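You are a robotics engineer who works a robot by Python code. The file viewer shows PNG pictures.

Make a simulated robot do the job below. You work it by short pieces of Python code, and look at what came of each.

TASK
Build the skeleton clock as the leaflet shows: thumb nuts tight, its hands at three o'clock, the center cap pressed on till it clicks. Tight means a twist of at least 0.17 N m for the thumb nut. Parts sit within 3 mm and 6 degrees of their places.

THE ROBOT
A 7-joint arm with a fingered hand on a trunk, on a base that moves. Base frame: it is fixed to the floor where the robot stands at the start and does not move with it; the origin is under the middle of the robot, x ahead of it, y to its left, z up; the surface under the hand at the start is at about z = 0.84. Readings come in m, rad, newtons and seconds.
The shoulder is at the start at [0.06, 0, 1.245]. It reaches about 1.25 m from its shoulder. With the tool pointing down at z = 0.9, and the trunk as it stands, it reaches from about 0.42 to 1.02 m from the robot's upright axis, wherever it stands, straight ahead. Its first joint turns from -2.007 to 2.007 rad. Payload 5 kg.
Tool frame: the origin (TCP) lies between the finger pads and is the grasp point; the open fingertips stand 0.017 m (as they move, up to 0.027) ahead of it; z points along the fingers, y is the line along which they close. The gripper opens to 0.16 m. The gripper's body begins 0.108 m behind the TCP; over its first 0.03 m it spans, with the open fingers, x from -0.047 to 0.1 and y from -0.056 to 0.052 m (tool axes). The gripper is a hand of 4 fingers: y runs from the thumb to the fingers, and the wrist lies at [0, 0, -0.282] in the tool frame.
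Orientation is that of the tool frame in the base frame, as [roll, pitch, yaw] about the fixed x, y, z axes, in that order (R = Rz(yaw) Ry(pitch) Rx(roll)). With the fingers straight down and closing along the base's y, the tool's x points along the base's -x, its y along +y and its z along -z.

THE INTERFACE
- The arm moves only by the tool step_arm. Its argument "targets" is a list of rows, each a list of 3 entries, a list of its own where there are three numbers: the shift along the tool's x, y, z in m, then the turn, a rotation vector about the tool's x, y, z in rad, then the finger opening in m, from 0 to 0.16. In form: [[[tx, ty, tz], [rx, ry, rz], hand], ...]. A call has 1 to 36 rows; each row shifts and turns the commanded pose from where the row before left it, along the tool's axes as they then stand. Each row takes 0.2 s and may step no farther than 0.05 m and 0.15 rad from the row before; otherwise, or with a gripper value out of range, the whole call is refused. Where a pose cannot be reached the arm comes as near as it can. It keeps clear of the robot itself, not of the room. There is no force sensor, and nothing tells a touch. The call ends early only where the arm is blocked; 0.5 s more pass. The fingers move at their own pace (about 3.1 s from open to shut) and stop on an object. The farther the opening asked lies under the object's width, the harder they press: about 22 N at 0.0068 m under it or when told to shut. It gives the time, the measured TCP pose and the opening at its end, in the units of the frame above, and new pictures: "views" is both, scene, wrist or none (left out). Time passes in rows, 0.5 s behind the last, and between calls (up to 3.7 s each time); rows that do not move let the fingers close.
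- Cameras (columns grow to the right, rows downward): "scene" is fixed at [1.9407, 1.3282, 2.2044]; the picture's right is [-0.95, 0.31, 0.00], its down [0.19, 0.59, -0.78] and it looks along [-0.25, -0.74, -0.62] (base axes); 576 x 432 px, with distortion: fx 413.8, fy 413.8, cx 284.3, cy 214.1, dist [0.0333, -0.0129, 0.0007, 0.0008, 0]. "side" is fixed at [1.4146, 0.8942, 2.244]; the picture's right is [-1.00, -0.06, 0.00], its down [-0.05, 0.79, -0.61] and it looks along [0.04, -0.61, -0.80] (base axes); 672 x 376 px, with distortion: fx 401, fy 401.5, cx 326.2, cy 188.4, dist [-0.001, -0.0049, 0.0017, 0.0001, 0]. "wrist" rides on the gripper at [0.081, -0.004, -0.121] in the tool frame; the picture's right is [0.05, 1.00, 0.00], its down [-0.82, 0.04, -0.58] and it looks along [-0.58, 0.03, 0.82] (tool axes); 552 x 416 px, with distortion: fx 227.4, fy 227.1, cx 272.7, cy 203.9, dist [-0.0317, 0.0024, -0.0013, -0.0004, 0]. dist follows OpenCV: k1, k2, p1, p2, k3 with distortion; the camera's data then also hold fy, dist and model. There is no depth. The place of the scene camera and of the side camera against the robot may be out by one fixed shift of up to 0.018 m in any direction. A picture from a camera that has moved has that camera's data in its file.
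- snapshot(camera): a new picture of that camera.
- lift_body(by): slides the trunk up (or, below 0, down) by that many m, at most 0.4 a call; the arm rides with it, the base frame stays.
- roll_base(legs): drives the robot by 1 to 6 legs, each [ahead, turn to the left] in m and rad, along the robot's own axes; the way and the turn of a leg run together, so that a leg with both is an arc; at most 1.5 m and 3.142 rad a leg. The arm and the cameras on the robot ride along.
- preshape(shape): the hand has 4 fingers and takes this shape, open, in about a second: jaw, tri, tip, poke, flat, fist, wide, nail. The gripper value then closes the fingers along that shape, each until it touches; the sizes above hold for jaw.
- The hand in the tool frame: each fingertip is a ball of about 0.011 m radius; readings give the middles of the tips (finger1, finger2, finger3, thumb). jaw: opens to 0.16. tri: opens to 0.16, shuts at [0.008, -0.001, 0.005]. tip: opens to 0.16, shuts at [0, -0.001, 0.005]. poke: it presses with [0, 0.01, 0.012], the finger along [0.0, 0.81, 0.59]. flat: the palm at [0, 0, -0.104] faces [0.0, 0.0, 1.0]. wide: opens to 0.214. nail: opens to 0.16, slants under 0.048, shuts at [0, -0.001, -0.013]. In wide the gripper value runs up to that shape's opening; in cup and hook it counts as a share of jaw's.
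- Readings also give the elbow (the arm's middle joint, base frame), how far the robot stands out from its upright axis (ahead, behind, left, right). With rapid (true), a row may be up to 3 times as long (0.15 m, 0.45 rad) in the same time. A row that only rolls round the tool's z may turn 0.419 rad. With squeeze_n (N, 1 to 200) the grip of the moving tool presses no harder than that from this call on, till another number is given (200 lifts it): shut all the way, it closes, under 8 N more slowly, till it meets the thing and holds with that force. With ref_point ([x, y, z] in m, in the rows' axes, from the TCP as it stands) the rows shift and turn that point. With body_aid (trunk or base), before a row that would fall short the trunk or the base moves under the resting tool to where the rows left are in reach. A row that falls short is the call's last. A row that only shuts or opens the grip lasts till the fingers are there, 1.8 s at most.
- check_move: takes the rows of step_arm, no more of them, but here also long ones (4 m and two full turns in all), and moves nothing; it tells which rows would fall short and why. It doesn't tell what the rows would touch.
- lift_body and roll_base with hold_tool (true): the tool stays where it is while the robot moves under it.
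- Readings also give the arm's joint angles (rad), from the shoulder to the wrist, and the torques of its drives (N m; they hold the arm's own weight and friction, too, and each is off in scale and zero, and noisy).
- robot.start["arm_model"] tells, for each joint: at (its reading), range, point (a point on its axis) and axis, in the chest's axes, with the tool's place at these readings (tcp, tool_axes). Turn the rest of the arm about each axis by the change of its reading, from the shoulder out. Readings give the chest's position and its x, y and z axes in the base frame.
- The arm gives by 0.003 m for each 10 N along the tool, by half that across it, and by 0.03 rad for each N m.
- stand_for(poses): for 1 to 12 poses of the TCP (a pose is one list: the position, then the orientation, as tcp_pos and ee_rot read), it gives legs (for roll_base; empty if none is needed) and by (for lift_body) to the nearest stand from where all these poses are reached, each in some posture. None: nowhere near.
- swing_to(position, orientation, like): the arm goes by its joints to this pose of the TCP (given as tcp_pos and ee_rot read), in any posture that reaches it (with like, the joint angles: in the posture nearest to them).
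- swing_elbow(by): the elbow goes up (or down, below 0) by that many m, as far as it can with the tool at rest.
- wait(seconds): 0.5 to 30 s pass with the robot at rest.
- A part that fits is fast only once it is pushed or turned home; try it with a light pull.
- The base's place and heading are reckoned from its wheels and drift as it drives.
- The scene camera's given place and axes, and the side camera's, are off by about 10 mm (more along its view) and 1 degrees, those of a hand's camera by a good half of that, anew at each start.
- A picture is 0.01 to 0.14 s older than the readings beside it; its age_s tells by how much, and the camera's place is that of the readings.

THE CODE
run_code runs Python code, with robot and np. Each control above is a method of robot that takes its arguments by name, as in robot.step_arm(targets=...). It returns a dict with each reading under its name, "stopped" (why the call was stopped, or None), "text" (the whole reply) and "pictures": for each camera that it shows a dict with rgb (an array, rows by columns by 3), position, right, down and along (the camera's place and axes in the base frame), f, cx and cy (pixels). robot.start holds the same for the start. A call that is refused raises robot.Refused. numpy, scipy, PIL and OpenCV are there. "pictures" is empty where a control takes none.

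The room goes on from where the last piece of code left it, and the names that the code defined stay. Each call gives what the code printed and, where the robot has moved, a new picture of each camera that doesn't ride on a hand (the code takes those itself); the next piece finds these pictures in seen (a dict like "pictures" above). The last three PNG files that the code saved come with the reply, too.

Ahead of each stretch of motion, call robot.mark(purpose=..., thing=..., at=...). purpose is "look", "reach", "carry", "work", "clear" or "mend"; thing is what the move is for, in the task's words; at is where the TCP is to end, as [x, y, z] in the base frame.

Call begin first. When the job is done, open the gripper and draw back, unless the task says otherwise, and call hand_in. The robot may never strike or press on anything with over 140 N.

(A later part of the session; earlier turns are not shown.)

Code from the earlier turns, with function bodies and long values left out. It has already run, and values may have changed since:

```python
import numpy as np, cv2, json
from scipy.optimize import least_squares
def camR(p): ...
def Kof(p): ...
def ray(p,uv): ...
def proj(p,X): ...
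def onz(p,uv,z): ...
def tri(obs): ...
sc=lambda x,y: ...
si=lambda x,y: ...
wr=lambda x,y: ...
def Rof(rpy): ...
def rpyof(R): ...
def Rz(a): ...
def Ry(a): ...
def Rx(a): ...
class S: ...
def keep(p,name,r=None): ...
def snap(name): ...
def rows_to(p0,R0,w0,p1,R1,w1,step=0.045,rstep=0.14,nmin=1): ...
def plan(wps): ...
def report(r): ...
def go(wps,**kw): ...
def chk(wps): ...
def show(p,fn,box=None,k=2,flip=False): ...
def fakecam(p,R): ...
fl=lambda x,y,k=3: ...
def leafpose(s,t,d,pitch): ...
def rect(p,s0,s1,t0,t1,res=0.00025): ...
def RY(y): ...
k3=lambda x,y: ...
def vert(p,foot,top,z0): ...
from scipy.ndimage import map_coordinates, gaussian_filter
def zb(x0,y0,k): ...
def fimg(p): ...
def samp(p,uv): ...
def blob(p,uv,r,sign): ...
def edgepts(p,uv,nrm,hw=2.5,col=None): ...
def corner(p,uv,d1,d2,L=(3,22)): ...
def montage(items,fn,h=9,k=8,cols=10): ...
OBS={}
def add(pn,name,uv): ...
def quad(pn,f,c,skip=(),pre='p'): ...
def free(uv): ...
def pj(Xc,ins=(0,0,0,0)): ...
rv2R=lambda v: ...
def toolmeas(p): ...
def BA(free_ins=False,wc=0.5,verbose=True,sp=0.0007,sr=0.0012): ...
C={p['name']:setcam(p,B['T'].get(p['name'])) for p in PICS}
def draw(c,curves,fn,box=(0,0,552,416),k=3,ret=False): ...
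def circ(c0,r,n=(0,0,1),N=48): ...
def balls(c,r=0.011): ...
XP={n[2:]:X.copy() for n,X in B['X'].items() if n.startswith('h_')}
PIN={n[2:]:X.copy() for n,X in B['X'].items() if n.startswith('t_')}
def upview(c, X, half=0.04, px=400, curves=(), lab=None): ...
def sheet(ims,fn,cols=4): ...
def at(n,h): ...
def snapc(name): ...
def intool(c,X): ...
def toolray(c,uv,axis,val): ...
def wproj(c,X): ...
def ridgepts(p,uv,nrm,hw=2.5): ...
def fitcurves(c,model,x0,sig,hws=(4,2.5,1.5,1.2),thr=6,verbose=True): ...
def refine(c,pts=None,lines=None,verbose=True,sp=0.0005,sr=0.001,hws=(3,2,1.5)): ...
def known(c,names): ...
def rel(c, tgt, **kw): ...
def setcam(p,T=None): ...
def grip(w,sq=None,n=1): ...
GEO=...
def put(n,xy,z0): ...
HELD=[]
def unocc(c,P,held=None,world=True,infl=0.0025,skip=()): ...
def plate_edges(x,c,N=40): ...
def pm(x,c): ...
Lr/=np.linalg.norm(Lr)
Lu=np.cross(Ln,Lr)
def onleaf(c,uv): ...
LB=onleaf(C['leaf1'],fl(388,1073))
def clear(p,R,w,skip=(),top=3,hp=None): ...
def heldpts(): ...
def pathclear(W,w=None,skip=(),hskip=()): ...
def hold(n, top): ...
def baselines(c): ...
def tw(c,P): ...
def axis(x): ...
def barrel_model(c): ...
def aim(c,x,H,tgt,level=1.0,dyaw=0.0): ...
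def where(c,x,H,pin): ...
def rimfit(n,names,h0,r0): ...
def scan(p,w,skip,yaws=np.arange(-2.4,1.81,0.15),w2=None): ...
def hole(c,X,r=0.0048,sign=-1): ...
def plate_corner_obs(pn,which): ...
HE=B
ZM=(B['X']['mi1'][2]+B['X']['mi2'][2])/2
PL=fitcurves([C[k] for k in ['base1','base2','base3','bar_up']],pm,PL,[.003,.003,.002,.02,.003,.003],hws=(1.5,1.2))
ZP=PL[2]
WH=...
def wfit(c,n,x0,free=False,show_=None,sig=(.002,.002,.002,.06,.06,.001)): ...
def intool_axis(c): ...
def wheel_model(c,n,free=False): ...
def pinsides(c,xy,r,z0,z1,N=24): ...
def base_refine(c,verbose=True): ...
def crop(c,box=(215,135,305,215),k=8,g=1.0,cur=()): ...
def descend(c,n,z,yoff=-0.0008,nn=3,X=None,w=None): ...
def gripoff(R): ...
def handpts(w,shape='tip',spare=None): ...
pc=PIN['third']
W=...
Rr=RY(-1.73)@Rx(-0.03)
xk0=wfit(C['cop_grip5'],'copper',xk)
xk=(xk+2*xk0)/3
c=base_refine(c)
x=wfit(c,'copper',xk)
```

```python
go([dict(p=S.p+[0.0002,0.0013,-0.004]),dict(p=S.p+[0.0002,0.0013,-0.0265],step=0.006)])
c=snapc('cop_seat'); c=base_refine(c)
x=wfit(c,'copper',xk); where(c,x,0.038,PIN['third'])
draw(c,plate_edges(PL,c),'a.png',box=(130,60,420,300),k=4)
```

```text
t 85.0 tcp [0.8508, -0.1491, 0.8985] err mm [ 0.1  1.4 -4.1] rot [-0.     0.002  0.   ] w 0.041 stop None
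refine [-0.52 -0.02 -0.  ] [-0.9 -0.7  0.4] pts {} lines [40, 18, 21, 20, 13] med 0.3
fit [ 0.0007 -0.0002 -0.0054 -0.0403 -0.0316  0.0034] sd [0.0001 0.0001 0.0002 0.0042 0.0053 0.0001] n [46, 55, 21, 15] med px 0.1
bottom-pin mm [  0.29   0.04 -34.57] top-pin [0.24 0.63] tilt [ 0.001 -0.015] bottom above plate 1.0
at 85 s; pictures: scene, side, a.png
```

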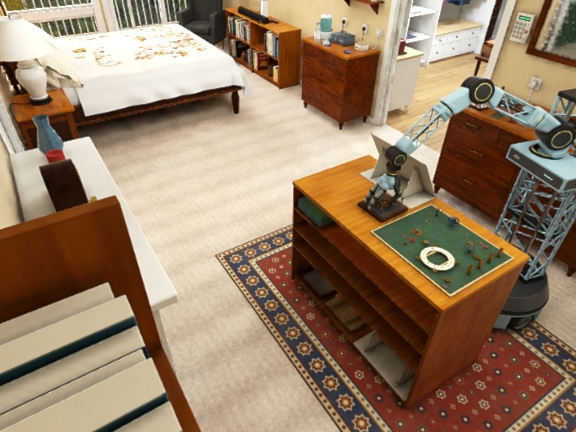

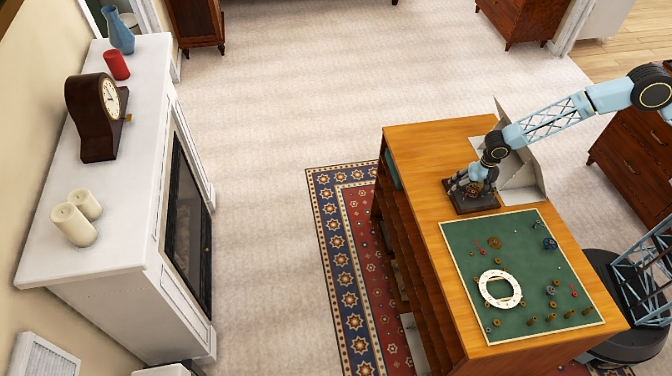

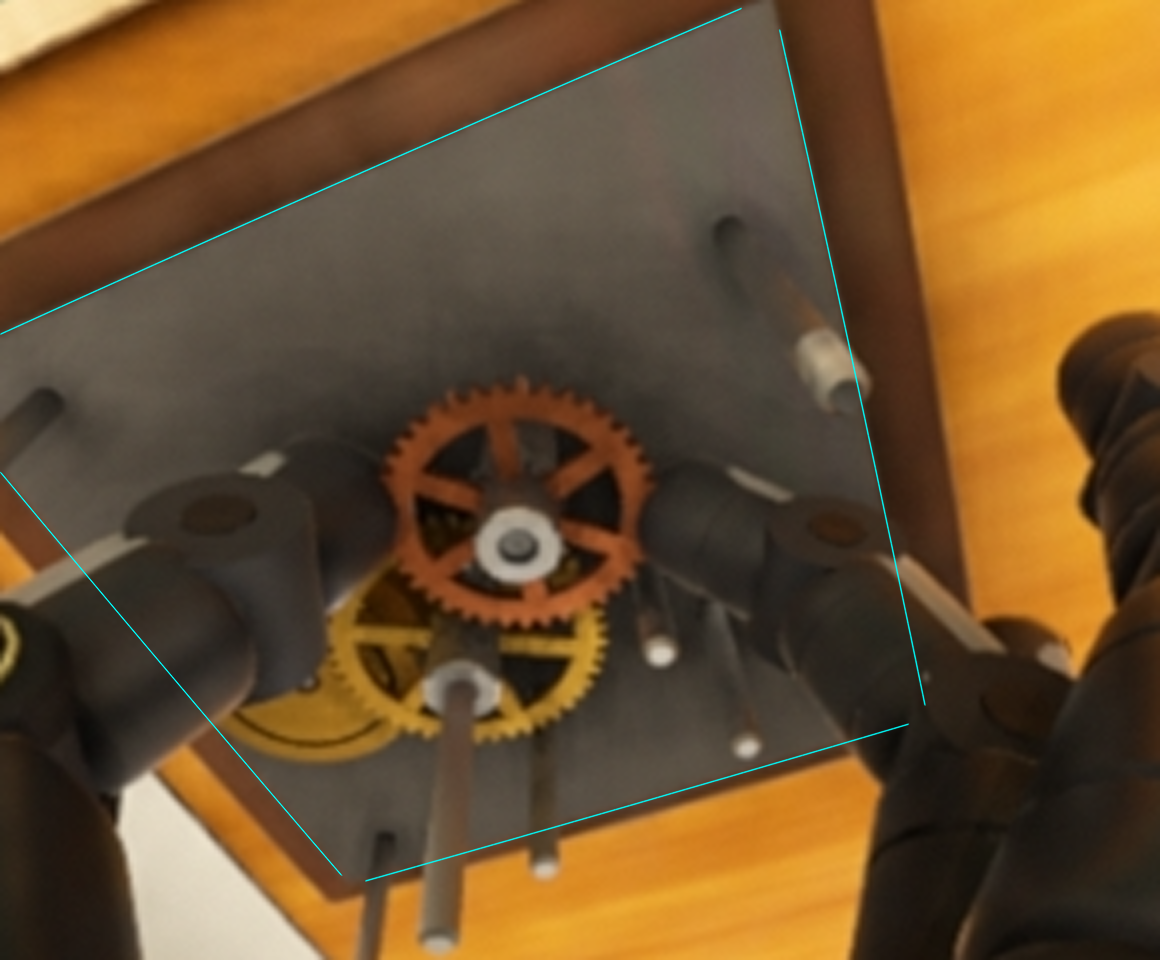

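```python
go([dict(p=S.p+[0,0,-0.0008])])
robot.mark(purpose='clear',thing='copper wheel',at=[0.851,-0.149,0.975])
grip(0.055); HELD[:]=[]; put('copper',PIN['third'],ZP)
c=snapc('cop_rel'); c=base_refine(c); x=wfit(c,'copper',x); where(c,x,0.038,PIN['third'])
ims=[]
for pn in ['start','way1','way2','cen_pre','cen_down','cen_grip']:
    ims.append(upview(C[pn],at('esc',0.03),0.035,curves=[circ(XP['esc'],0.007),circ(at('esc',0.034),0.017),(circ(at('esc',0.0),0.007),(255,0,255))]))
for pn in ['bar_pre4','cop_pre','mat1','way1','leaf1','leaf4']:
    ims.append(upview(C[pn],at('anchor',0.03),0.04,curves=[circ(XP['anchor'],0.007),(circ(at('anchor',0.0),0.007),(255,0,255))]))
sheet(ims,'a.png',4)
```

```text
t 85.7 tcp [0.851, -0.1496, 0.8986] err mm [ 0.3  0.9 -3.2] rot [-0.     0.002  0.   ] w 0.041 stop None
t 87.3 tcp [0.8512, -0.15, 0.8991] err mm [ 0.5  0.5 -2.7] rot [ 0.002 -0.     0.001] w 0.0555 stop None
tips [0.0, 0.0384, 0.005] [-0.0005, -0.0405, 0.004]
refine [-0.77 -0.04 -0.12] [-1.  -1.2  0.8] pts {} lines [40, 18, 22, 20, 16] med 0.29
fit [ 0.0005 -0.0005 -0.004  -0.0422 -0.0323  0.0034] sd [0.0001 0.0001 0.0002 0.0043 0.005  0.0001] n [46, 57, 21, 15] med px 0.09
bottom-pin mm [ -0.1   -1.   -35.84] top-pin [-0.2  -0.37] tilt [ 0.003 -0.016] bottom above plate -0.3
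at 87 s; pictures: scene, side, a.png
```

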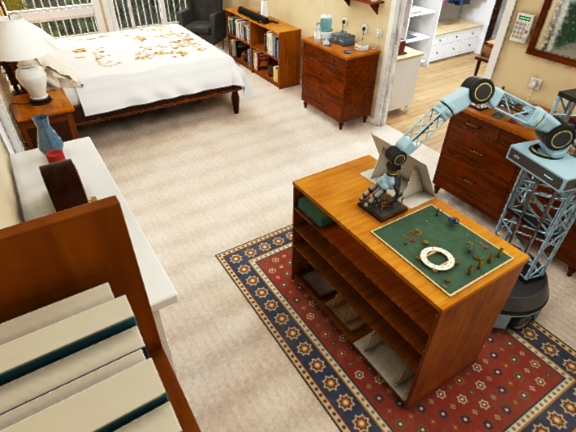

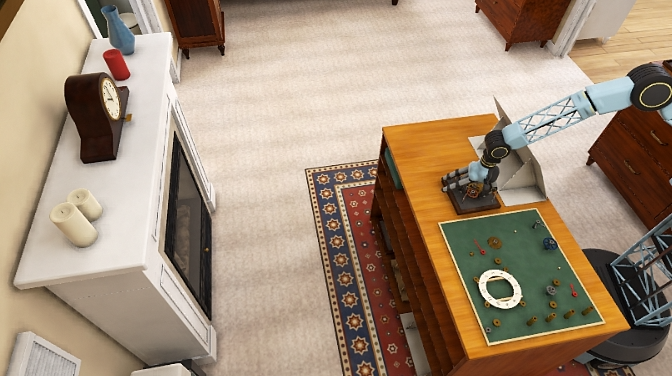

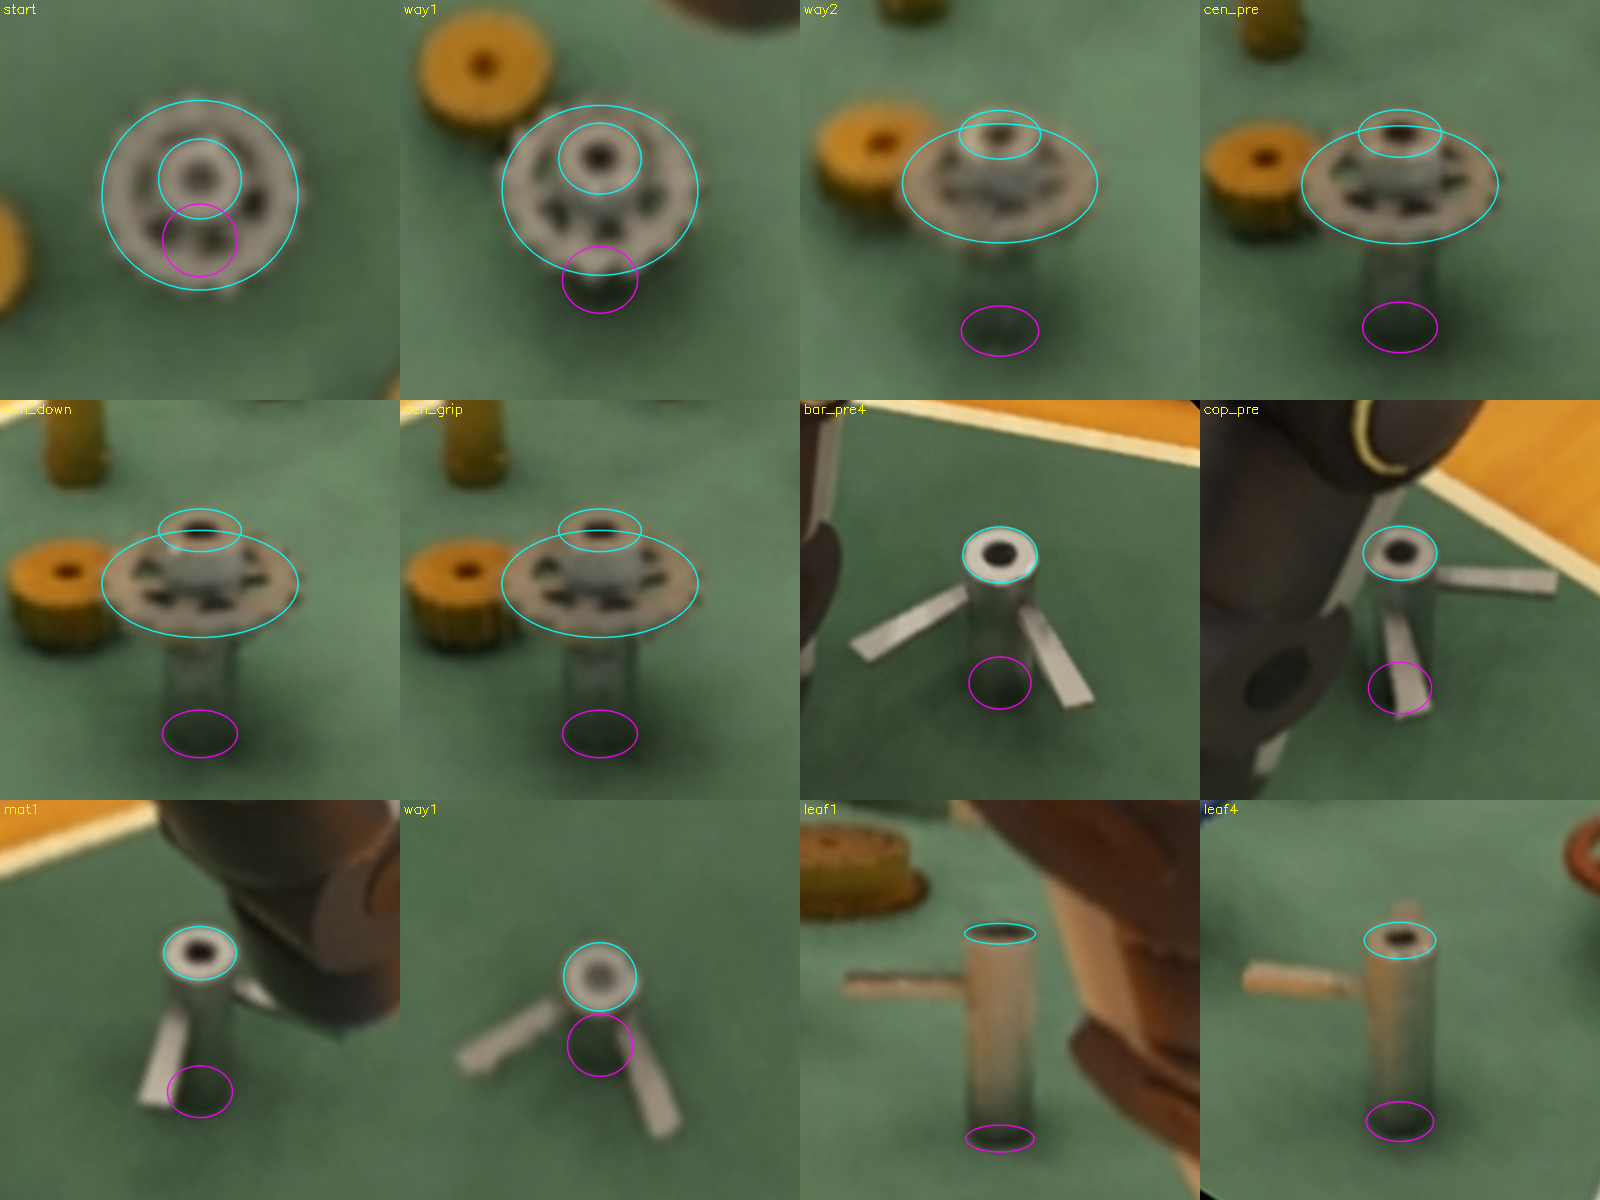

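```python
GEO['esc']=[(0.007,0,0.0442),(0.0175,0.031,0.0342)]
def minclear(p,R,ws,skip,spares=(0.097,0.11,0.124)):
    return min(clear(p,R,0,skip=skip,top=1,hp=handpts(w,spare=s))[0] for w in ws for s in spares)
def lowest(xy,z0,ws,skip,yaws,roll=-0.03,need=2.0,dzs=np.arange(0,0.04,0.002)):
    for yw in yaws:
        res=[minclear(np.r_[xy,z0+dz],RY(yw)@Rx(roll),ws,skip) for dz in dzs]
        ok=[i for i in range(len(dzs)) if all(r[0]>=need for r in res[i:])]
        print(round(yw,2),'dz mm',round(dzs[ok[0]]*1e3) if ok else None,res[ok[0]] if ok else '', 'below:',res[max(ok[0]-1,0)] if ok else '')
lowest(PIN['esc'][:2],ZP+0.0327+0.006,(0.030,0.040),['esc','pin_esc'],np.arange(-2.8,1.5,0.1),dzs=np.arange(0,0.034,0.003))
```

```text
-2.8 dz mm 21 (2.2, 'pin_anchor', 'f20') below: (-0.7, 'pin_anchor', 'f20')
-2.7 dz mm 24 (4.9, 'pin_anchor', 'f20') below: (1.9, 'pin_anchor', 'f20')
-2.6 dz mm 24 (4.8, 'pin_anchor', 'f20') below: (1.8, 'pin_anchor', 'f20')
-2.5 dz mm 21 (2.0, 'pin_anchor', 'f20') below: (-1.0, 'pin_anchor', 'f20')
-2.4 dz mm 27 (3.6, 'pin_sTR', 'f20') below: (1.8, 'pin_sTR', 'f20')
-2.3 dz mm 27 (2.8, 'pin_sTR', 'f20') below: (1.0, 'pin_sTR', 'f20')
-2.2 dz mm 27 (3.3, 'pin_sTR', 'f20') below: (1.6, 'pin_sTR', 'f20')
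-2.1 dz mm 24 (3.6, 'pin_sTR', 'f20') below: (1.8, 'pin_sTR', 'f20')
-2.0 dz mm 21 (4.8, 'copper', 'th0') below: (1.9, 'copper', 'th0')
-1.9 dz mm 18 (3.0, 'copper', 'th0') below: (0.4, 'copper', 'th0')
-1.8 dz mm None  below: 
-1.7 dz mm None  below: 
-1.6 dz mm None  below: 
-1.5 dz mm None  below: 
-1.4 dz mm None  below: 
-1.3 dz mm None  below: 
-1.2 dz mm None  below: 
-1.1 dz mm None  below: 
-1.0 dz mm None  below: 
-0.9 dz mm None  below: 
-0.8 dz mm 15 (2.1, 'pin_ctr', 'th0') below: (1.7, 'pin_minute', 'th0')
-0.7 dz mm 21 (2.8, 'pin_minute', 'th0') below: (1.8, 'pin_minute', 'th0')
-0.6 dz mm 21 (2.0, 'pin_minute', 'th0') below: (0.9, 'pin_minute', 'th0')
-0.5 dz mm 24 (3.1, 'pin_minute', 'th0') below: (1.9, 'pin_sTL', 'f20')
-0.4 dz mm 24 (2.1, 'pin_sTL', 'f20') below: (0.0, 'pin_sTL', 'f20')
-0.3 dz mm 27 (3.7, 'pin_sTL', 'f20') below: (1.8, 'pin_sTL', 'f20')
-0.2 dz mm 24 (3.1, 'pin_sTL', 'f20') below: (1.2, 'pin_sTL', 'f20')
-0.1 dz mm 15 (2.1, 'pin_sTL', 'f20') below: (1.5, 'pin_sTL', 'f21')
0.0 dz mm 18 (3.2, 'pin_anchor', 'th0') below: (1.4, 'pin_anchor', 'th0')
0.1 dz mm 21 (3.5, 'pin_anchor', 'th0') below: (1.2, 'pin_anchor', 'th0')
0.2 dz mm 21 (2.1, 'pin_anchor', 'th0') below: (-0.5, 'pin_anchor', 'th0')
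0.3 dz mm 24 (4.0, 'pin_anchor', 'th0') below: (1.1, 'pin_anchor', 'th0')
0.4 dz mm 24 (3.7, 'pin_anchor', 'th0') below: (0.7, 'pin_anchor', 'th0')
0.5 dz mm 24 (3.6, 'pin_anchor', 'th0') below: (0.6, 'pin_anchor', 'th0')
0.6 dz mm 24 (3.6, 'pin_anchor', 'th0') below: (0.6, 'pin_anchor', 'th0')
0.7 dz mm 24 (3.8, 'pin_anchor', 'th0') below: (0.9, 'pin_anchor', 'th0')
0.8 dz mm 27 (2.8, 'pin_sBL', 'f10') below: (1.7, 'pin_sBL', 'f10')
0.9 dz mm None  below: 
1.0 dz mm 33 (2.2, 'pin_sBL', 'f10') below: (-0.5, 'pin_sBL', 'f10')
1.1 dz mm 18 (2.9, 'copper', 'f20') below: (0.0, 'copper', 'f20')
1.2 dz mm 18 (3.8, 'copper', 'f20') below: (1.1, 'copper', 'f20')
1.3 dz mm 15 (2.6, 'copper', 'f20') below: (0.4, 'copper', 'f20')
1.4 dz mm None  below:
at 87 s; pictures: none, as the robot has not moved
```

```python
def arm(xy,z,a_,L,hw,r0=0.009,N=16):
    d=np.array([np.cos(a_),np.sin(a_),0]); s=np.array([-d[1],d[0],0]); o=np.r_[xy,z]; t=np.linspace(r0,L-0.001,N)[:,None]; q=np.linspace(-hw*.7,hw*.7,5)[:,None]
    return [o+d*t+s*hw,o+d*t[::-1]-s*hw,o+d*L+s*q[::-1]]
cc=C['bar_pre4']; z4=zb(100,0,4)
for xy in [(112,412),(250,662)]:
    X=onz(cc,z4(*xy),ZM+0.034); d=X-XP['anchor']; print(np.hypot(*d[:2]),np.arctan2(d[1],d[0]))
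def anc(x,c):
    return [(P,(1,0.6,0.8),None) for a_ in x[:2] for P in arm(XP['anchor'][:2],ZM+x[4],a_,x[2],x[3])]
A0=[np.arctan2(*(onz(cc,z4(*xy),ZM+0.034)-XP['anchor'])[[1,0]]) for xy in [(112,412),(250,662)]]
for sgn in (1,-1):
    xa=fitcurves([C['bar_pre4'],C['cop_pre'],C['cop_down'],C['cop_open']],lambda x,c:[(P,tuple(sgn*np.array(k)),m) for P,k,m in anc(x,c)],[*A0,0.03,0.0025,0.034],[.05,.05,.002,.001,.002],hws=(2.5,1.5,1.2),thr=12)
    if sum(d[4].sum() for d in fitcurves.D)>150: break
ANC=xa; print('opening deg',np.degrees((xa[0]-xa[1])%(2*np.pi)))
sheet([upview(C[pn],at('anchor',0.03),0.04,curves=[P for P,k,m in anc(xa,None)]) for pn in ['bar_pre4','cop_pre','cop_down','leaf1']],'a.png',4)
def lrect(pn,s0,s1,t0,t1,res):
    ss,tt=np.meshgrid(np.arange(s0,s1,res),np.arange(t1,t0,-res)); X=LB+ss[...,None]*Lr+tt[...,None]*Lu
    uv=wproj(C[pn],X.reshape(-1,3)).reshape(ss.shape+(2,)).astype(np.float32); return cv2.remap(C[pn]['rgb'],uv[...,0].copy(),uv[...,1].copy(),cv2.INTER_CUBIC)
sheet([lrect('leaf4',0.158,0.238,0.087,0.167,0.0001)[:800,:800],lrect('leaf2',0.316,0.396,0.0,0.08,0.0001)[:800,:800],lrect('leaf1',0.158,0.238,0.0,0.08,0.0001)[:800,:800],lrect('leaf4',0.0,0.08,0.087,0.167,0.0001)[:800,:800]],'b.png',2)
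```

```text
0.030198985166482704 2.5511700465292595
0.030656680392823963 1.0491257586316747
fit [2.4184 1.1937 0.0302 0.0011 0.0349] sd [0.0024 0.002  0.0001 0.     0.0001] n [16, 2, 0, 1, 16, 0, 16, 16, 4, 6, 16, 0, 16, 14, 3, 7, 16, 0, 16, 16, 3, 6, 15, 4] med px 0.13
opening deg 70.16856648805638
at 87 s; pictures: a.png, b.png
```

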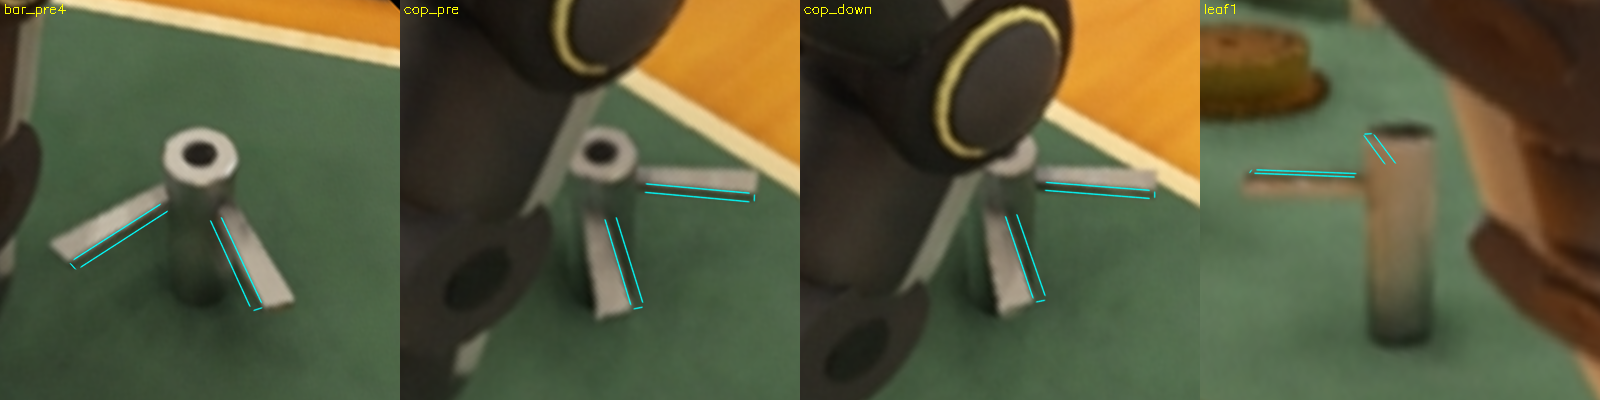

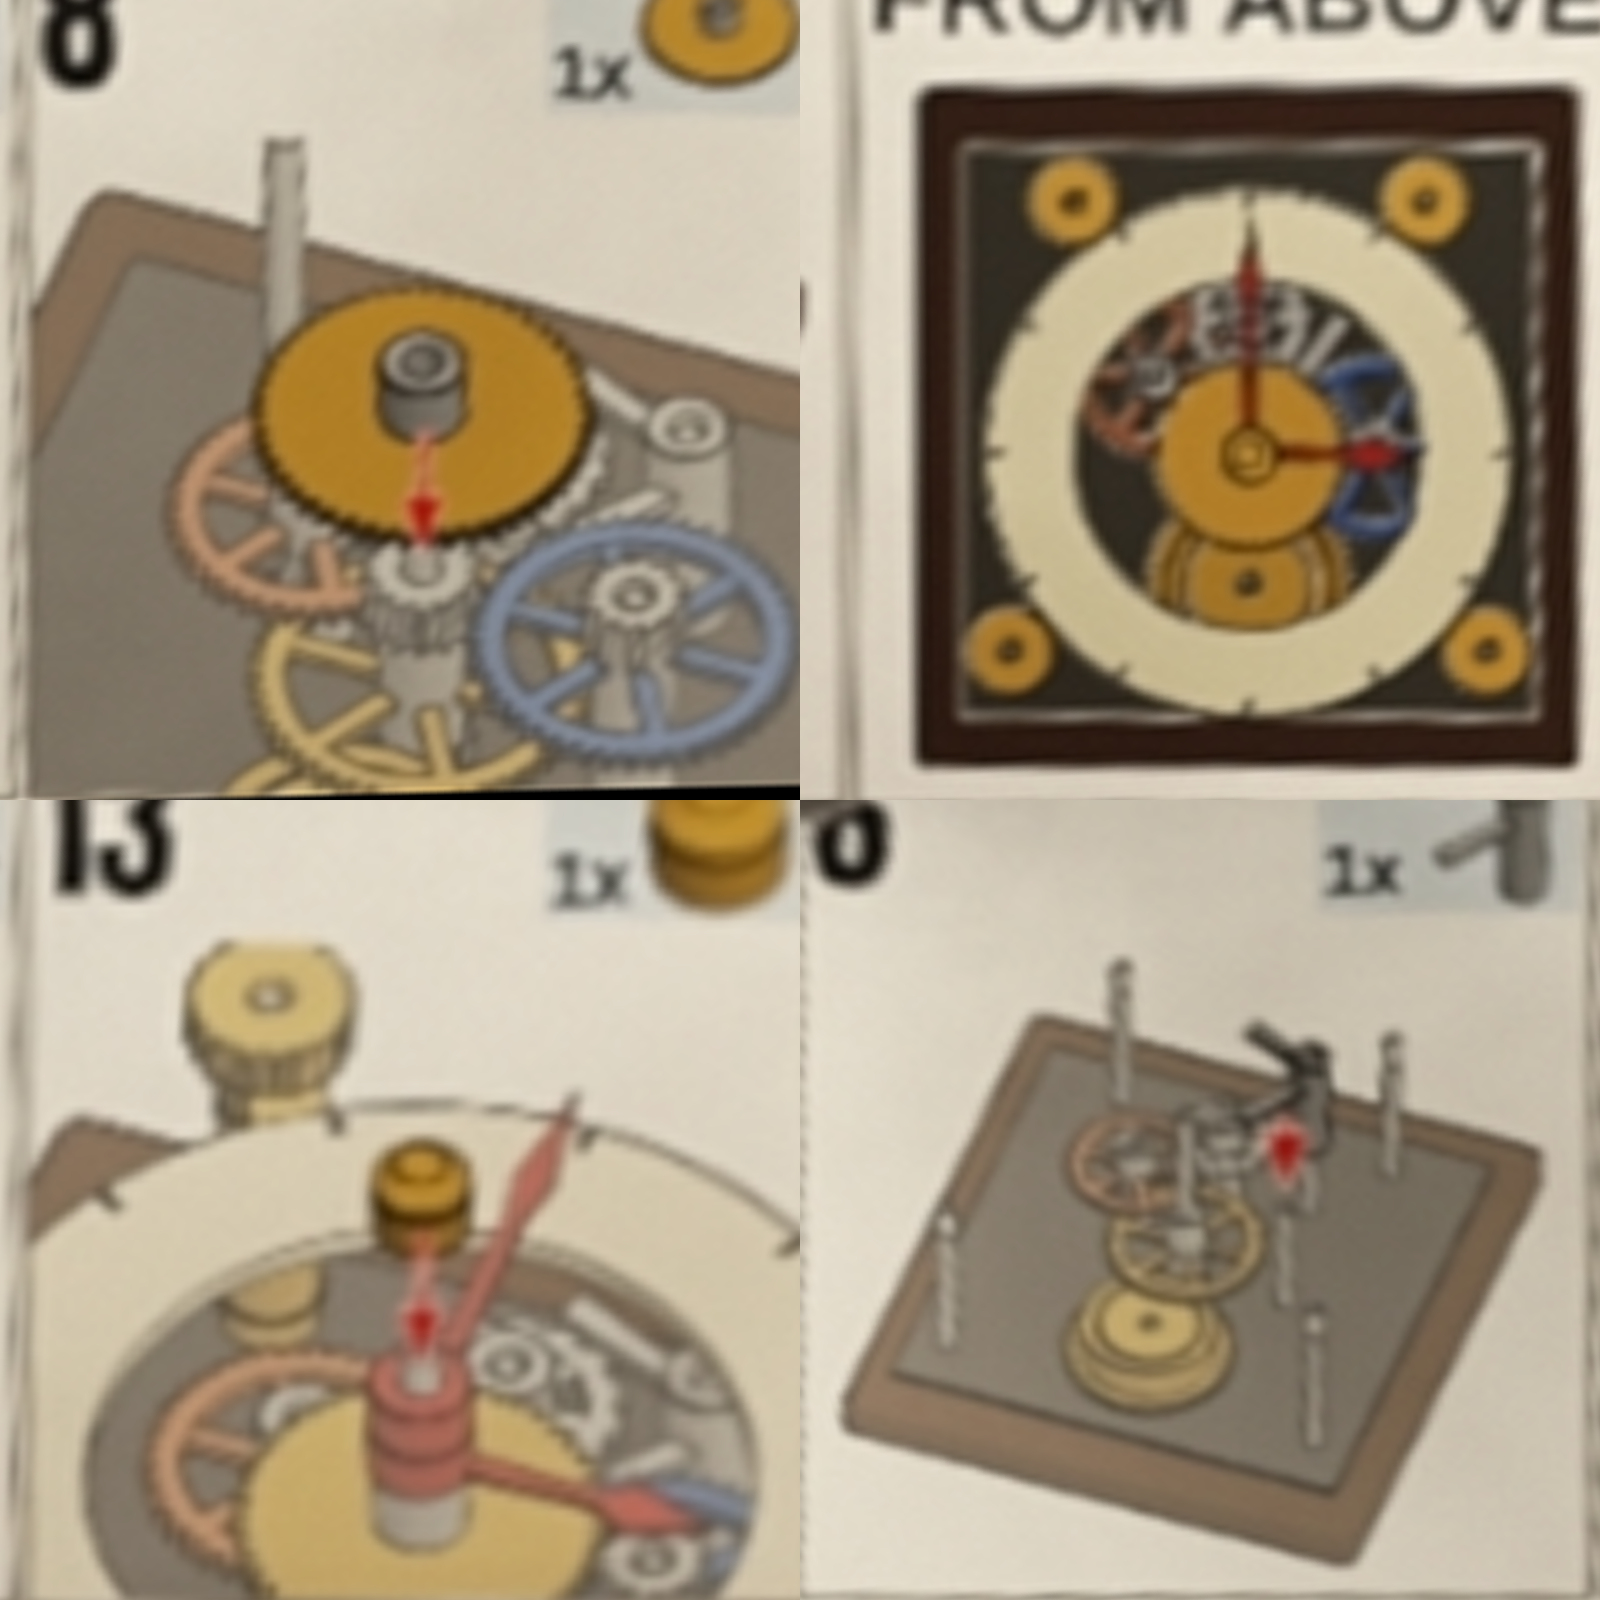

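```python
ANC=fitcurves([C['bar_pre4'],C['cop_pre'],C['cop_open']],lambda x,c:[(P,(-1,-.6,-.8),None) for P,k,m in anc(x,c)],[*A0,0.03,0.0025,0.034],[.05,.05,.002,.001,.002],hws=(2.5,1.5,1.2),thr=12); print('opening',np.degrees(ANC[0]-ANC[1]),'bisector',(ANC[0]+ANC[1])/2)
put('esc',XP['esc'],ZM)
OFF=np.array([0.0005,0.001,-0.0025])
Re=RY(-1.9)@Rx(-0.03); tg=np.r_[XP['esc'][:2],0.912]-OFF
W1=[dict(p=S.p+[0,0,0.03],step=0.015,w=0.055),dict(p=S.p+[0,0.004,0.075],step=0.025)]
W2=[dict(p=[0.80,-0.02,0.985],w=0.05),dict(p=[tg[0]+0.008,tg[1]-0.015,0.955],R=Re),dict(p=tg+[0,0,0.018],step=0.02),dict(p=tg,step=0.01)]
if pathclear(W1+W2,skip=['copper'])>1:
    go(W1); c=snapc('cop_up'); c=base_refine(c)
    draw(c,[circ(np.r_[PIN['third'][:2],ZP+0.028],0.0177),circ(np.r_[PIN['third'][:2],ZP+0.038],0.007),circ(np.r_[PIN['ctr'][:2],ZP+0.0362],0.007)],'b.png',box=(160,40,400,260),k=5)
    robot.mark(purpose='reach',thing='escape wheel',at=[*XP['esc'][:2],0.888])
    go(W2); c=snapc('esc_pre'); draw(c,[circ(XP[n],0.007) for n in ['esc','nut1','nut2','pil1','pil2','pil3','hhand','dBL','dBR','blue']],'a.png',k=3)
```

```text
fit [2.5567 1.0378 0.0311 0.0028 0.0357] sd [0.0039 0.0026 0.0001 0.     0.0001] n [16, 14, 5, 15, 16, 5, 16, 15, 5, 12, 16, 5, 14, 16, 2, 12, 8, 5] med px 0.5
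opening 87.02664407905678 bisector 1.7972522407262104
[ 0.851 -0.15   0.932] (8.2, 'pin_esc', 'f20') 
[ 0.851 -0.146  0.977] (25.8, 'pin_esc', 'f20') 
[ 0.8   -0.02   0.985] (32.1, 'pin_sTL', 'f20') 
[0.643 0.252 0.955] (48.1, 'esc', 'th0') 
[0.635 0.267 0.932] (33.5, 'esc', 'f20') 
[0.635 0.267 0.914] (20.8, 'esc', 'f20') 
t 88.5 tcp [0.8513, -0.1462, 0.9746] err mm [ 0.6  0.3 -2.2] rot [-0.003 -0.001  0.   ] w 0.0555 stop None
refine [-0.48 -0.05 -0.99] [-0.4 -0.2  0.5] pts {} lines [40, 32, 27, 21, 13] med 0.27
t 92.2 tcp [0.634, 0.2687, 0.9095] err mm [-0.6  1.4 -5. ] rot [-0.001 -0.001  0.003] w 0.0506 stop None
at 92 s; pictures: scene, side, b.png, a.png
```

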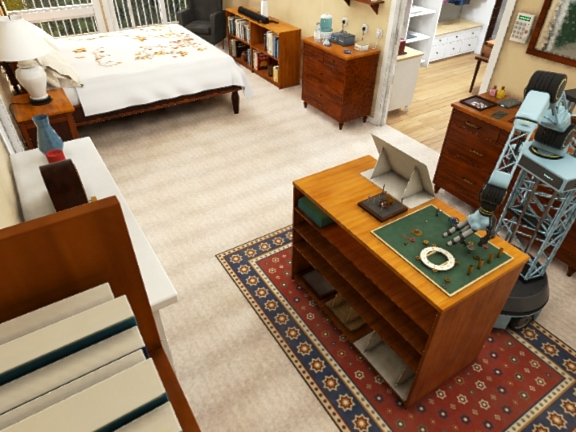

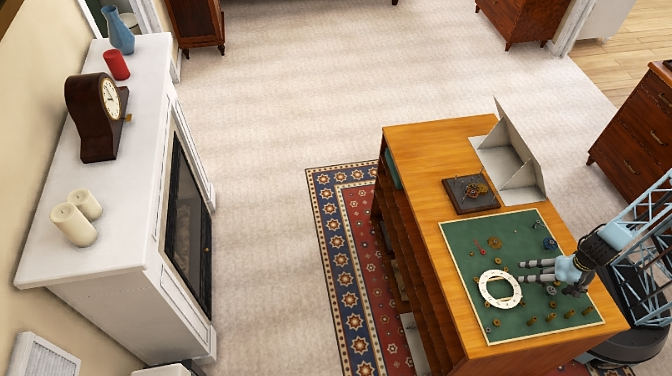

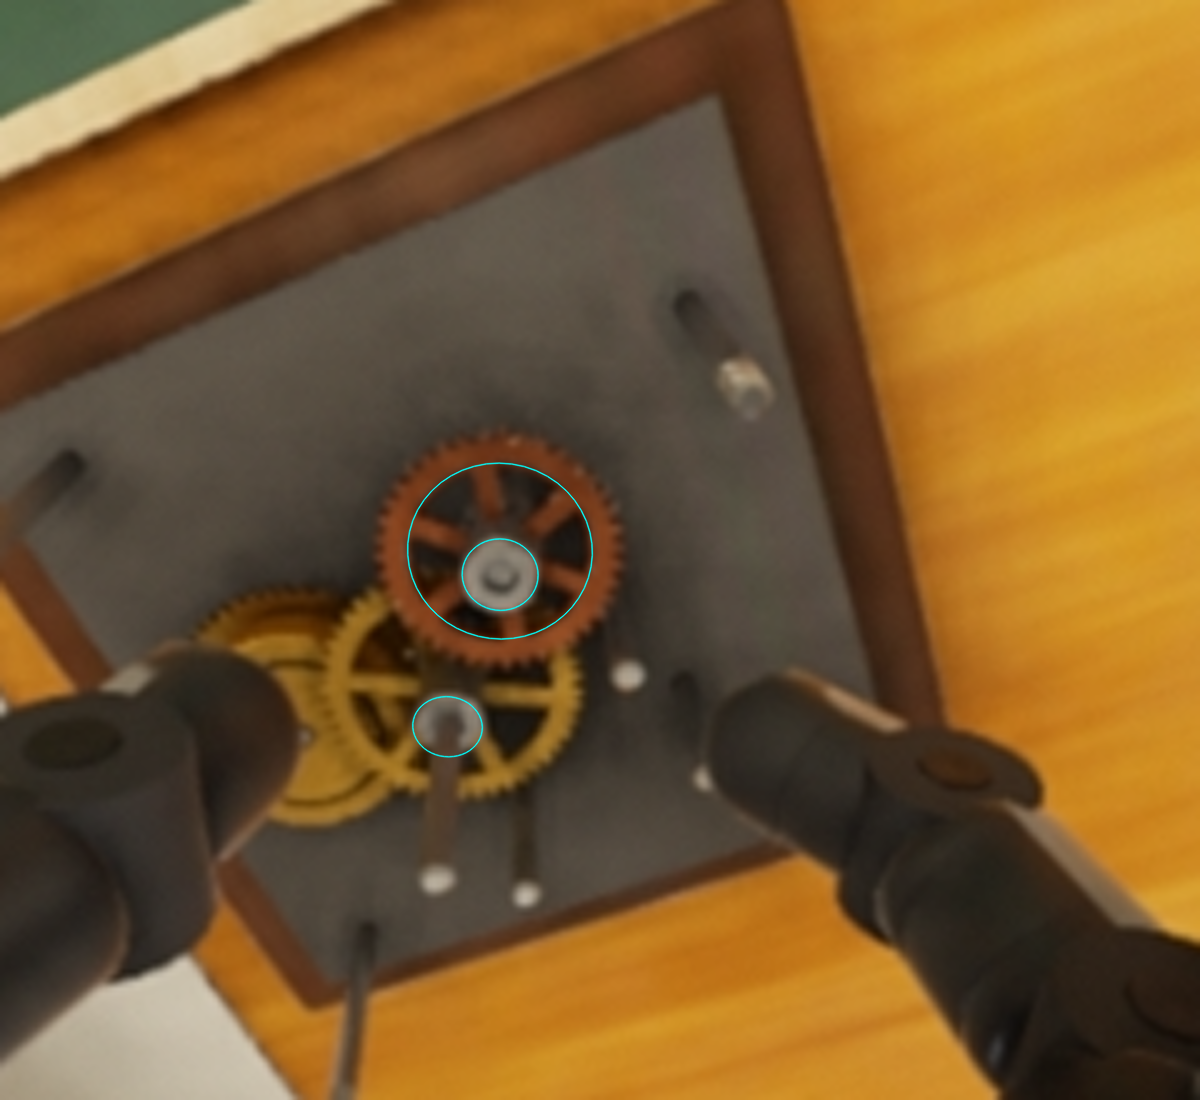

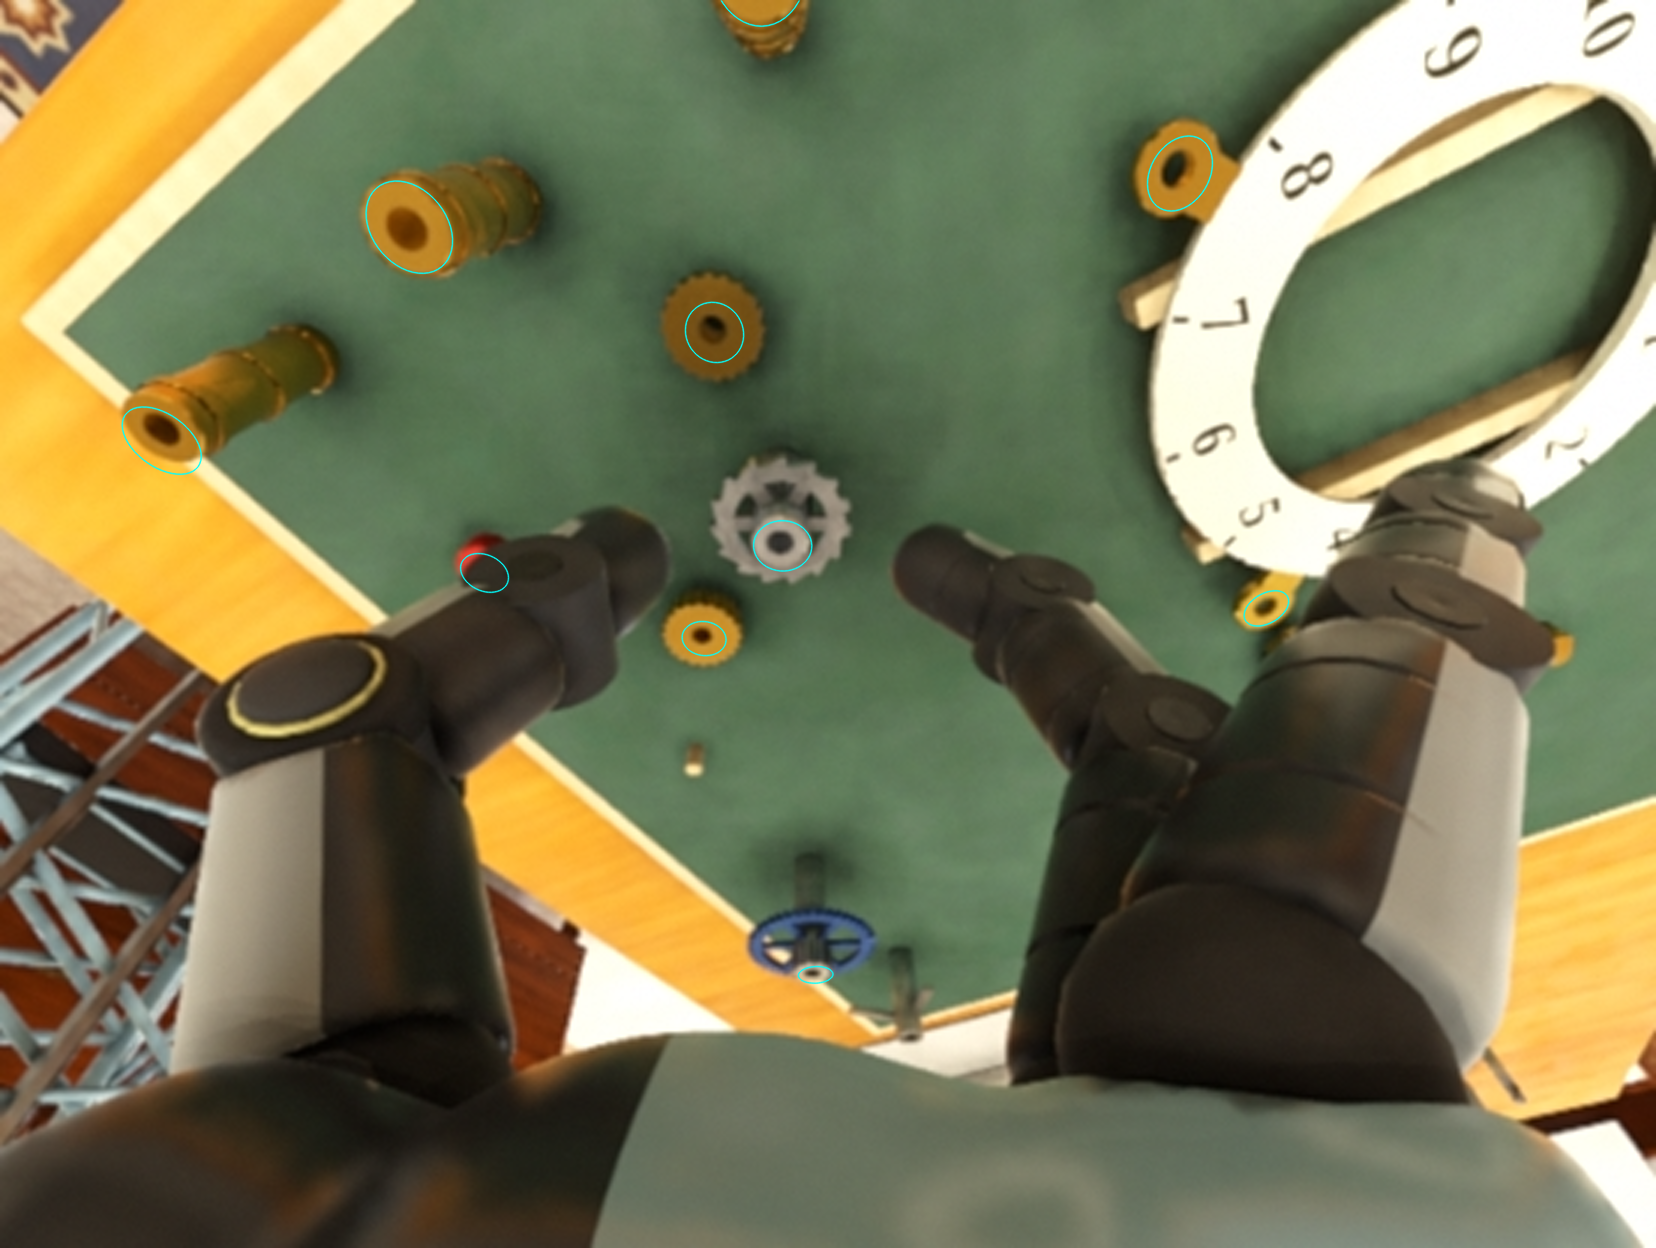

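```python
c=refine(c,known(c,['esc','nut1','nut2','pil2','blue','dBR']))
print('peg',vert(c,k3(693,748),k3(695,769),ZM),XP['centre'])
for n in ['pil1','pil2']: add('esc_pre','h_'+n,hole(c,onz(c,k3(*{'pil1':(162,430),'pil2':(407,229)}[n]),ZM+0.054)))
X=onz(c,OBS[('esc_pre','h_pil1')],ZM+0.054); print('pil1',X,XP['pil1']); XP['pil1']=X
def disc_pts(r0,r1,d,st=0.0004):
    g=np.arange(-r1,r1+1e-6,st); gx,gy=np.meshgrid(g,g); rr=np.hypot(gx,gy); m=(rr>=r0)&(rr<=r1); return np.c_[gx[m],gy[m],np.full(m.sum(),d)]
def objR(x):  # object axes in the tool frame; z down the bore, x[5] = turn about it
    a_=axis(x); v=np.cross([0,0,1.],a_); return rv2R(v)@Rz(x[5])
def objw(c,x,P): return tw(c,x[:3]+np.array(P)@objR(x).T)
def chan(c,uv,wt): return map_coordinates(gaussian_filter(fimg(c)@np.array(wt,float),0.5),[uv[:,1],uv[:,0]],order=3,mode='nearest')
def selfvis(c,x,P,cyls):
    # P in object axes; cyls: (r,d0,d1) that hide what lies behind them
    o=(HE['cp']-x[:3])@objR(x); D=P-o; ok=np.ones(len(P),bool)
    for r,d0,d1 in cyls:
        for d in np.linspace(d0,d1,8):
            t=(d-o[2])/D[:,2]; ok&=~((np.hypot(o[0]+t*D[:,0],o[1]+t*D[:,1])<r+0.0006)&(P[:,2]>d+0.001))
    return ok
def dense(ref,xr,c,x0,P,cyls,wt=(1,0,0),sig=(.002,.002,.002,.06,.06,.15),verbose=True):
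    x0=np.array(x0[:6],float); sig=np.array(sig)
    ok=selfvis(ref,xr,P,cyls)&selfvis(c,x0,P,cyls)&unocc(ref,objw(ref,xr,P),held=[],world=False,infl=0.001)&unocc(c,objw(c,x0,P),held=[],world=False,infl=0.001)
    P=P[ok]; x=x0.copy(); grp=[P[:,2]==d for d in np.unique(P[:,2])]
    for s in (1.5,0.6):
        Ir=map_coordinates(gaussian_filter(fimg(ref)@np.array(wt,float),s),wproj(ref,objw(ref,xr,P))[:,::-1].T,order=3,mode='nearest')
        from scipy.ndimage import spline_filter
        G=spline_filter(gaussian_filter(fimg(c)@np.array(wt,float),s),3)
        def f(z):
            I=map_coordinates(G,wproj(c,objw(c,x0+z*sig,P))[:,::-1].T,order=3,prefilter=False,mode='nearest'); e=np.zeros(len(I))
            for g in grp:
                A=np.c_[Ir[g],Ir[g]*P[g,0],Ir[g]*P[g,1],np.ones(g.sum()),P[g,0],P[g,1]]; e[g]=(I[g]-A@np.linalg.lstsq(A,I[g],rcond=None)[0])/(I[g].std()+1)
            return np.r_[e/0.6,z]
        r=least_squares(f,(x-x0)/sig,loss='soft_l1',f_scale=0.5,diff_step=None,x_scale=1.0); x=x0+r.x*sig
    sd=np.sqrt(np.diag(np.linalg.inv(r.jac.T@r.jac)))*sig
    if verbose: print('dense',np.round(x,4),'sd',np.round(sd,4),'n',len(P),'rms',round(float(np.sqrt((r.fun[:-6]**2).mean())*0.6),2))
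    return x
X=onz(c,hole(c,XP['esc']),XP['esc'][2]); print(X-XP['esc']); XP['esc']=X
Re=S.R; tgt=XP['esc']+[0,0,-0.0114]-Re@np.array([0,-0.0005,0.0065])
go([dict(rel(c,tgt),w=0.046,n=3)])
c=snapc('esc_down'); c=refine(c,known(c,['esc','nut1','nut2','pil2'])); print('rim centre',intool(c,XP['esc']-[0,0,0.0114]))
xe0=np.r_[intool(c,XP['esc']),intool_axis(c),0]; REF_e=(c,xe0)
draw(c,[objw(c,xe0,circ([0,0,d],r)) for r,d in[(0.007,0),(0.0175,0.01),(0.007,0.0442)]],'a.png',box=(215,145,305,225),k=10)
```

```text
refine [ 0.01 -1.12  0.12] [-0.1  0.5  3.8] pts {'esc': [0.4, -0.1], 'nut1': [0.1, 0.0], 'nut2': [-0.2, 0.7], 'pil2': [-0.1, -3.3], 'blue': [0.2, 0.1], 'dBR': [-0.2, -0.0]} lines [] med 0.51
peg (array([0.5657, 0.1649, 0.8492]), np.float64(0.8596847327131674), np.float64(1.6805189251968264)) [0.5672 0.1651 0.8854]
pil1 [0.5269 0.3345 0.9032] [0.5273 0.3343 0.9052]
[-0.0003  0.      0.    ]
t 93.4 tcp [0.6337, 0.2676, 0.8892] err mm [-0.9  0.5 -4.1] rot [-0.002 -0.002 -0.003] w 0.0455 stop None
refine [0.04 0.09 0.33] [ 0.  -0.1  0.1] pts {'esc': [-0.1, 0.0], 'nut1': [0.2, -0.0], 'nut2': [0.1, 1.7], 'pil2': [-0.1, -3.4]} lines [] med 0.35
rim centre [-0.0002  0.0003  0.0077]
at 93 s; pictures: scene, side, a.png
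```

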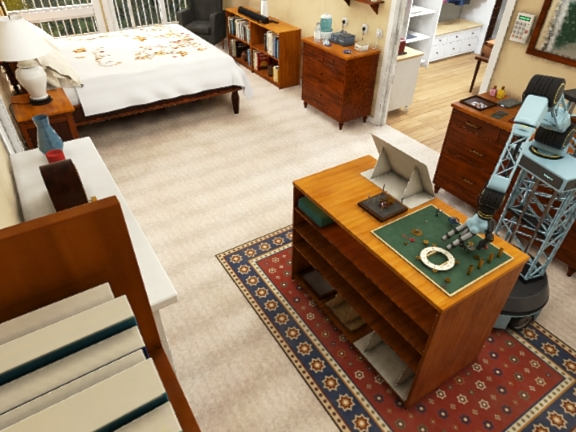

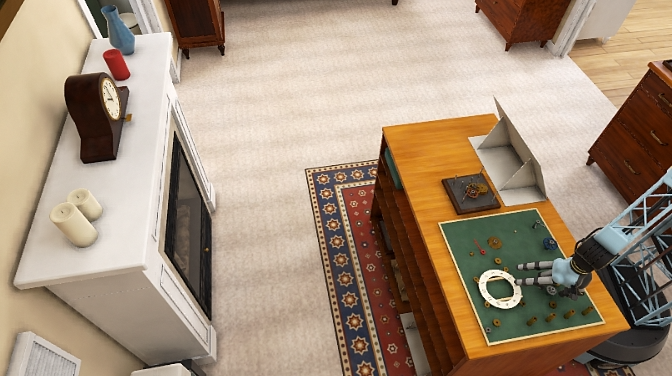

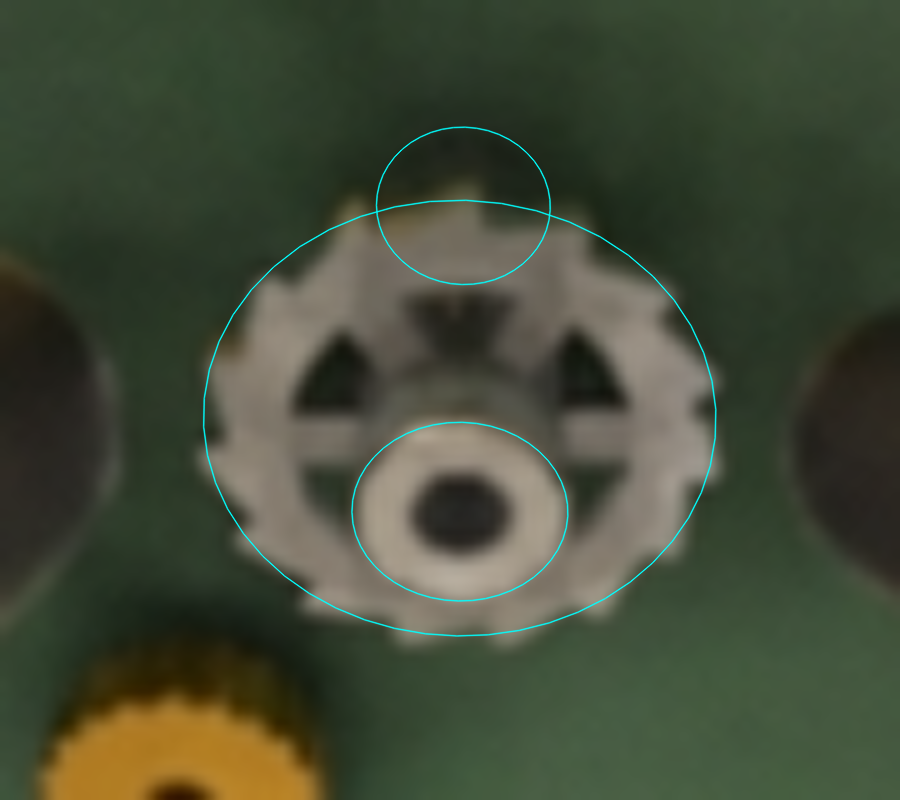

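```python
PE=np.vstack([disc_pts(0,0.0078,0.0),disc_pts(0.0085,0.0190,0.0099)]); CE=[(0.007,0,0.0099)]
grip(0.0,6,n=3)
c=snapc('esc_grip'); xe=dense(*REF_e,c,xe0,PE,CE)
if 0.024<S.last['width']<0.036:
    robot.mark(purpose='carry',thing='escape wheel',at=[*PIN['esc'][:2],0.92])
    go([dict(p=S.p+[0,0,0.018],step=0.005)])
    c=snapc('esc_lift'); xe=dense(*REF_e,c,xe,PE,CE)
sheet([crop(C['esc_grip'],box=(215,145,305,225)),crop(c,box=(215,145,305,225),cur=[objw(c,xe,circ([0,0,d],r)) for r,d in[(0.007,0),(0.0175,0.01),(0.007,0.0442)]])],'a.png',2)
```

```text
t 95.3 tcp [0.6339, 0.2675, 0.8891] err mm [-0.7  0.4 -4.2] rot [-0.001 -0.002 -0.003] w 0.029 stop None
tips [-0.0002, 0.0231, 0.0055] [0.0007, -0.0281, 0.0039]
dense [ 0.0001 -0.0001 -0.0039 -0.024  -0.0327 -0.0579] sd [0.0001 0.     0.0002 0.0032 0.0031 0.0026] n 5653 rms 0.4
t 96.8 tcp [0.6347, 0.2678, 0.908] err mm [ 0.1  0.7 -3.3] rot [-0.002 -0.002 -0.003] w 0.029 stop None
dense [-0.0002 -0.0005 -0.0033 -0.0295 -0.0191 -0.0611] sd [0.0001 0.     0.0002 0.0033 0.0034 0.0028] n 5654 rms 0.5
at 97 s; pictures: scene, side, a.png
```

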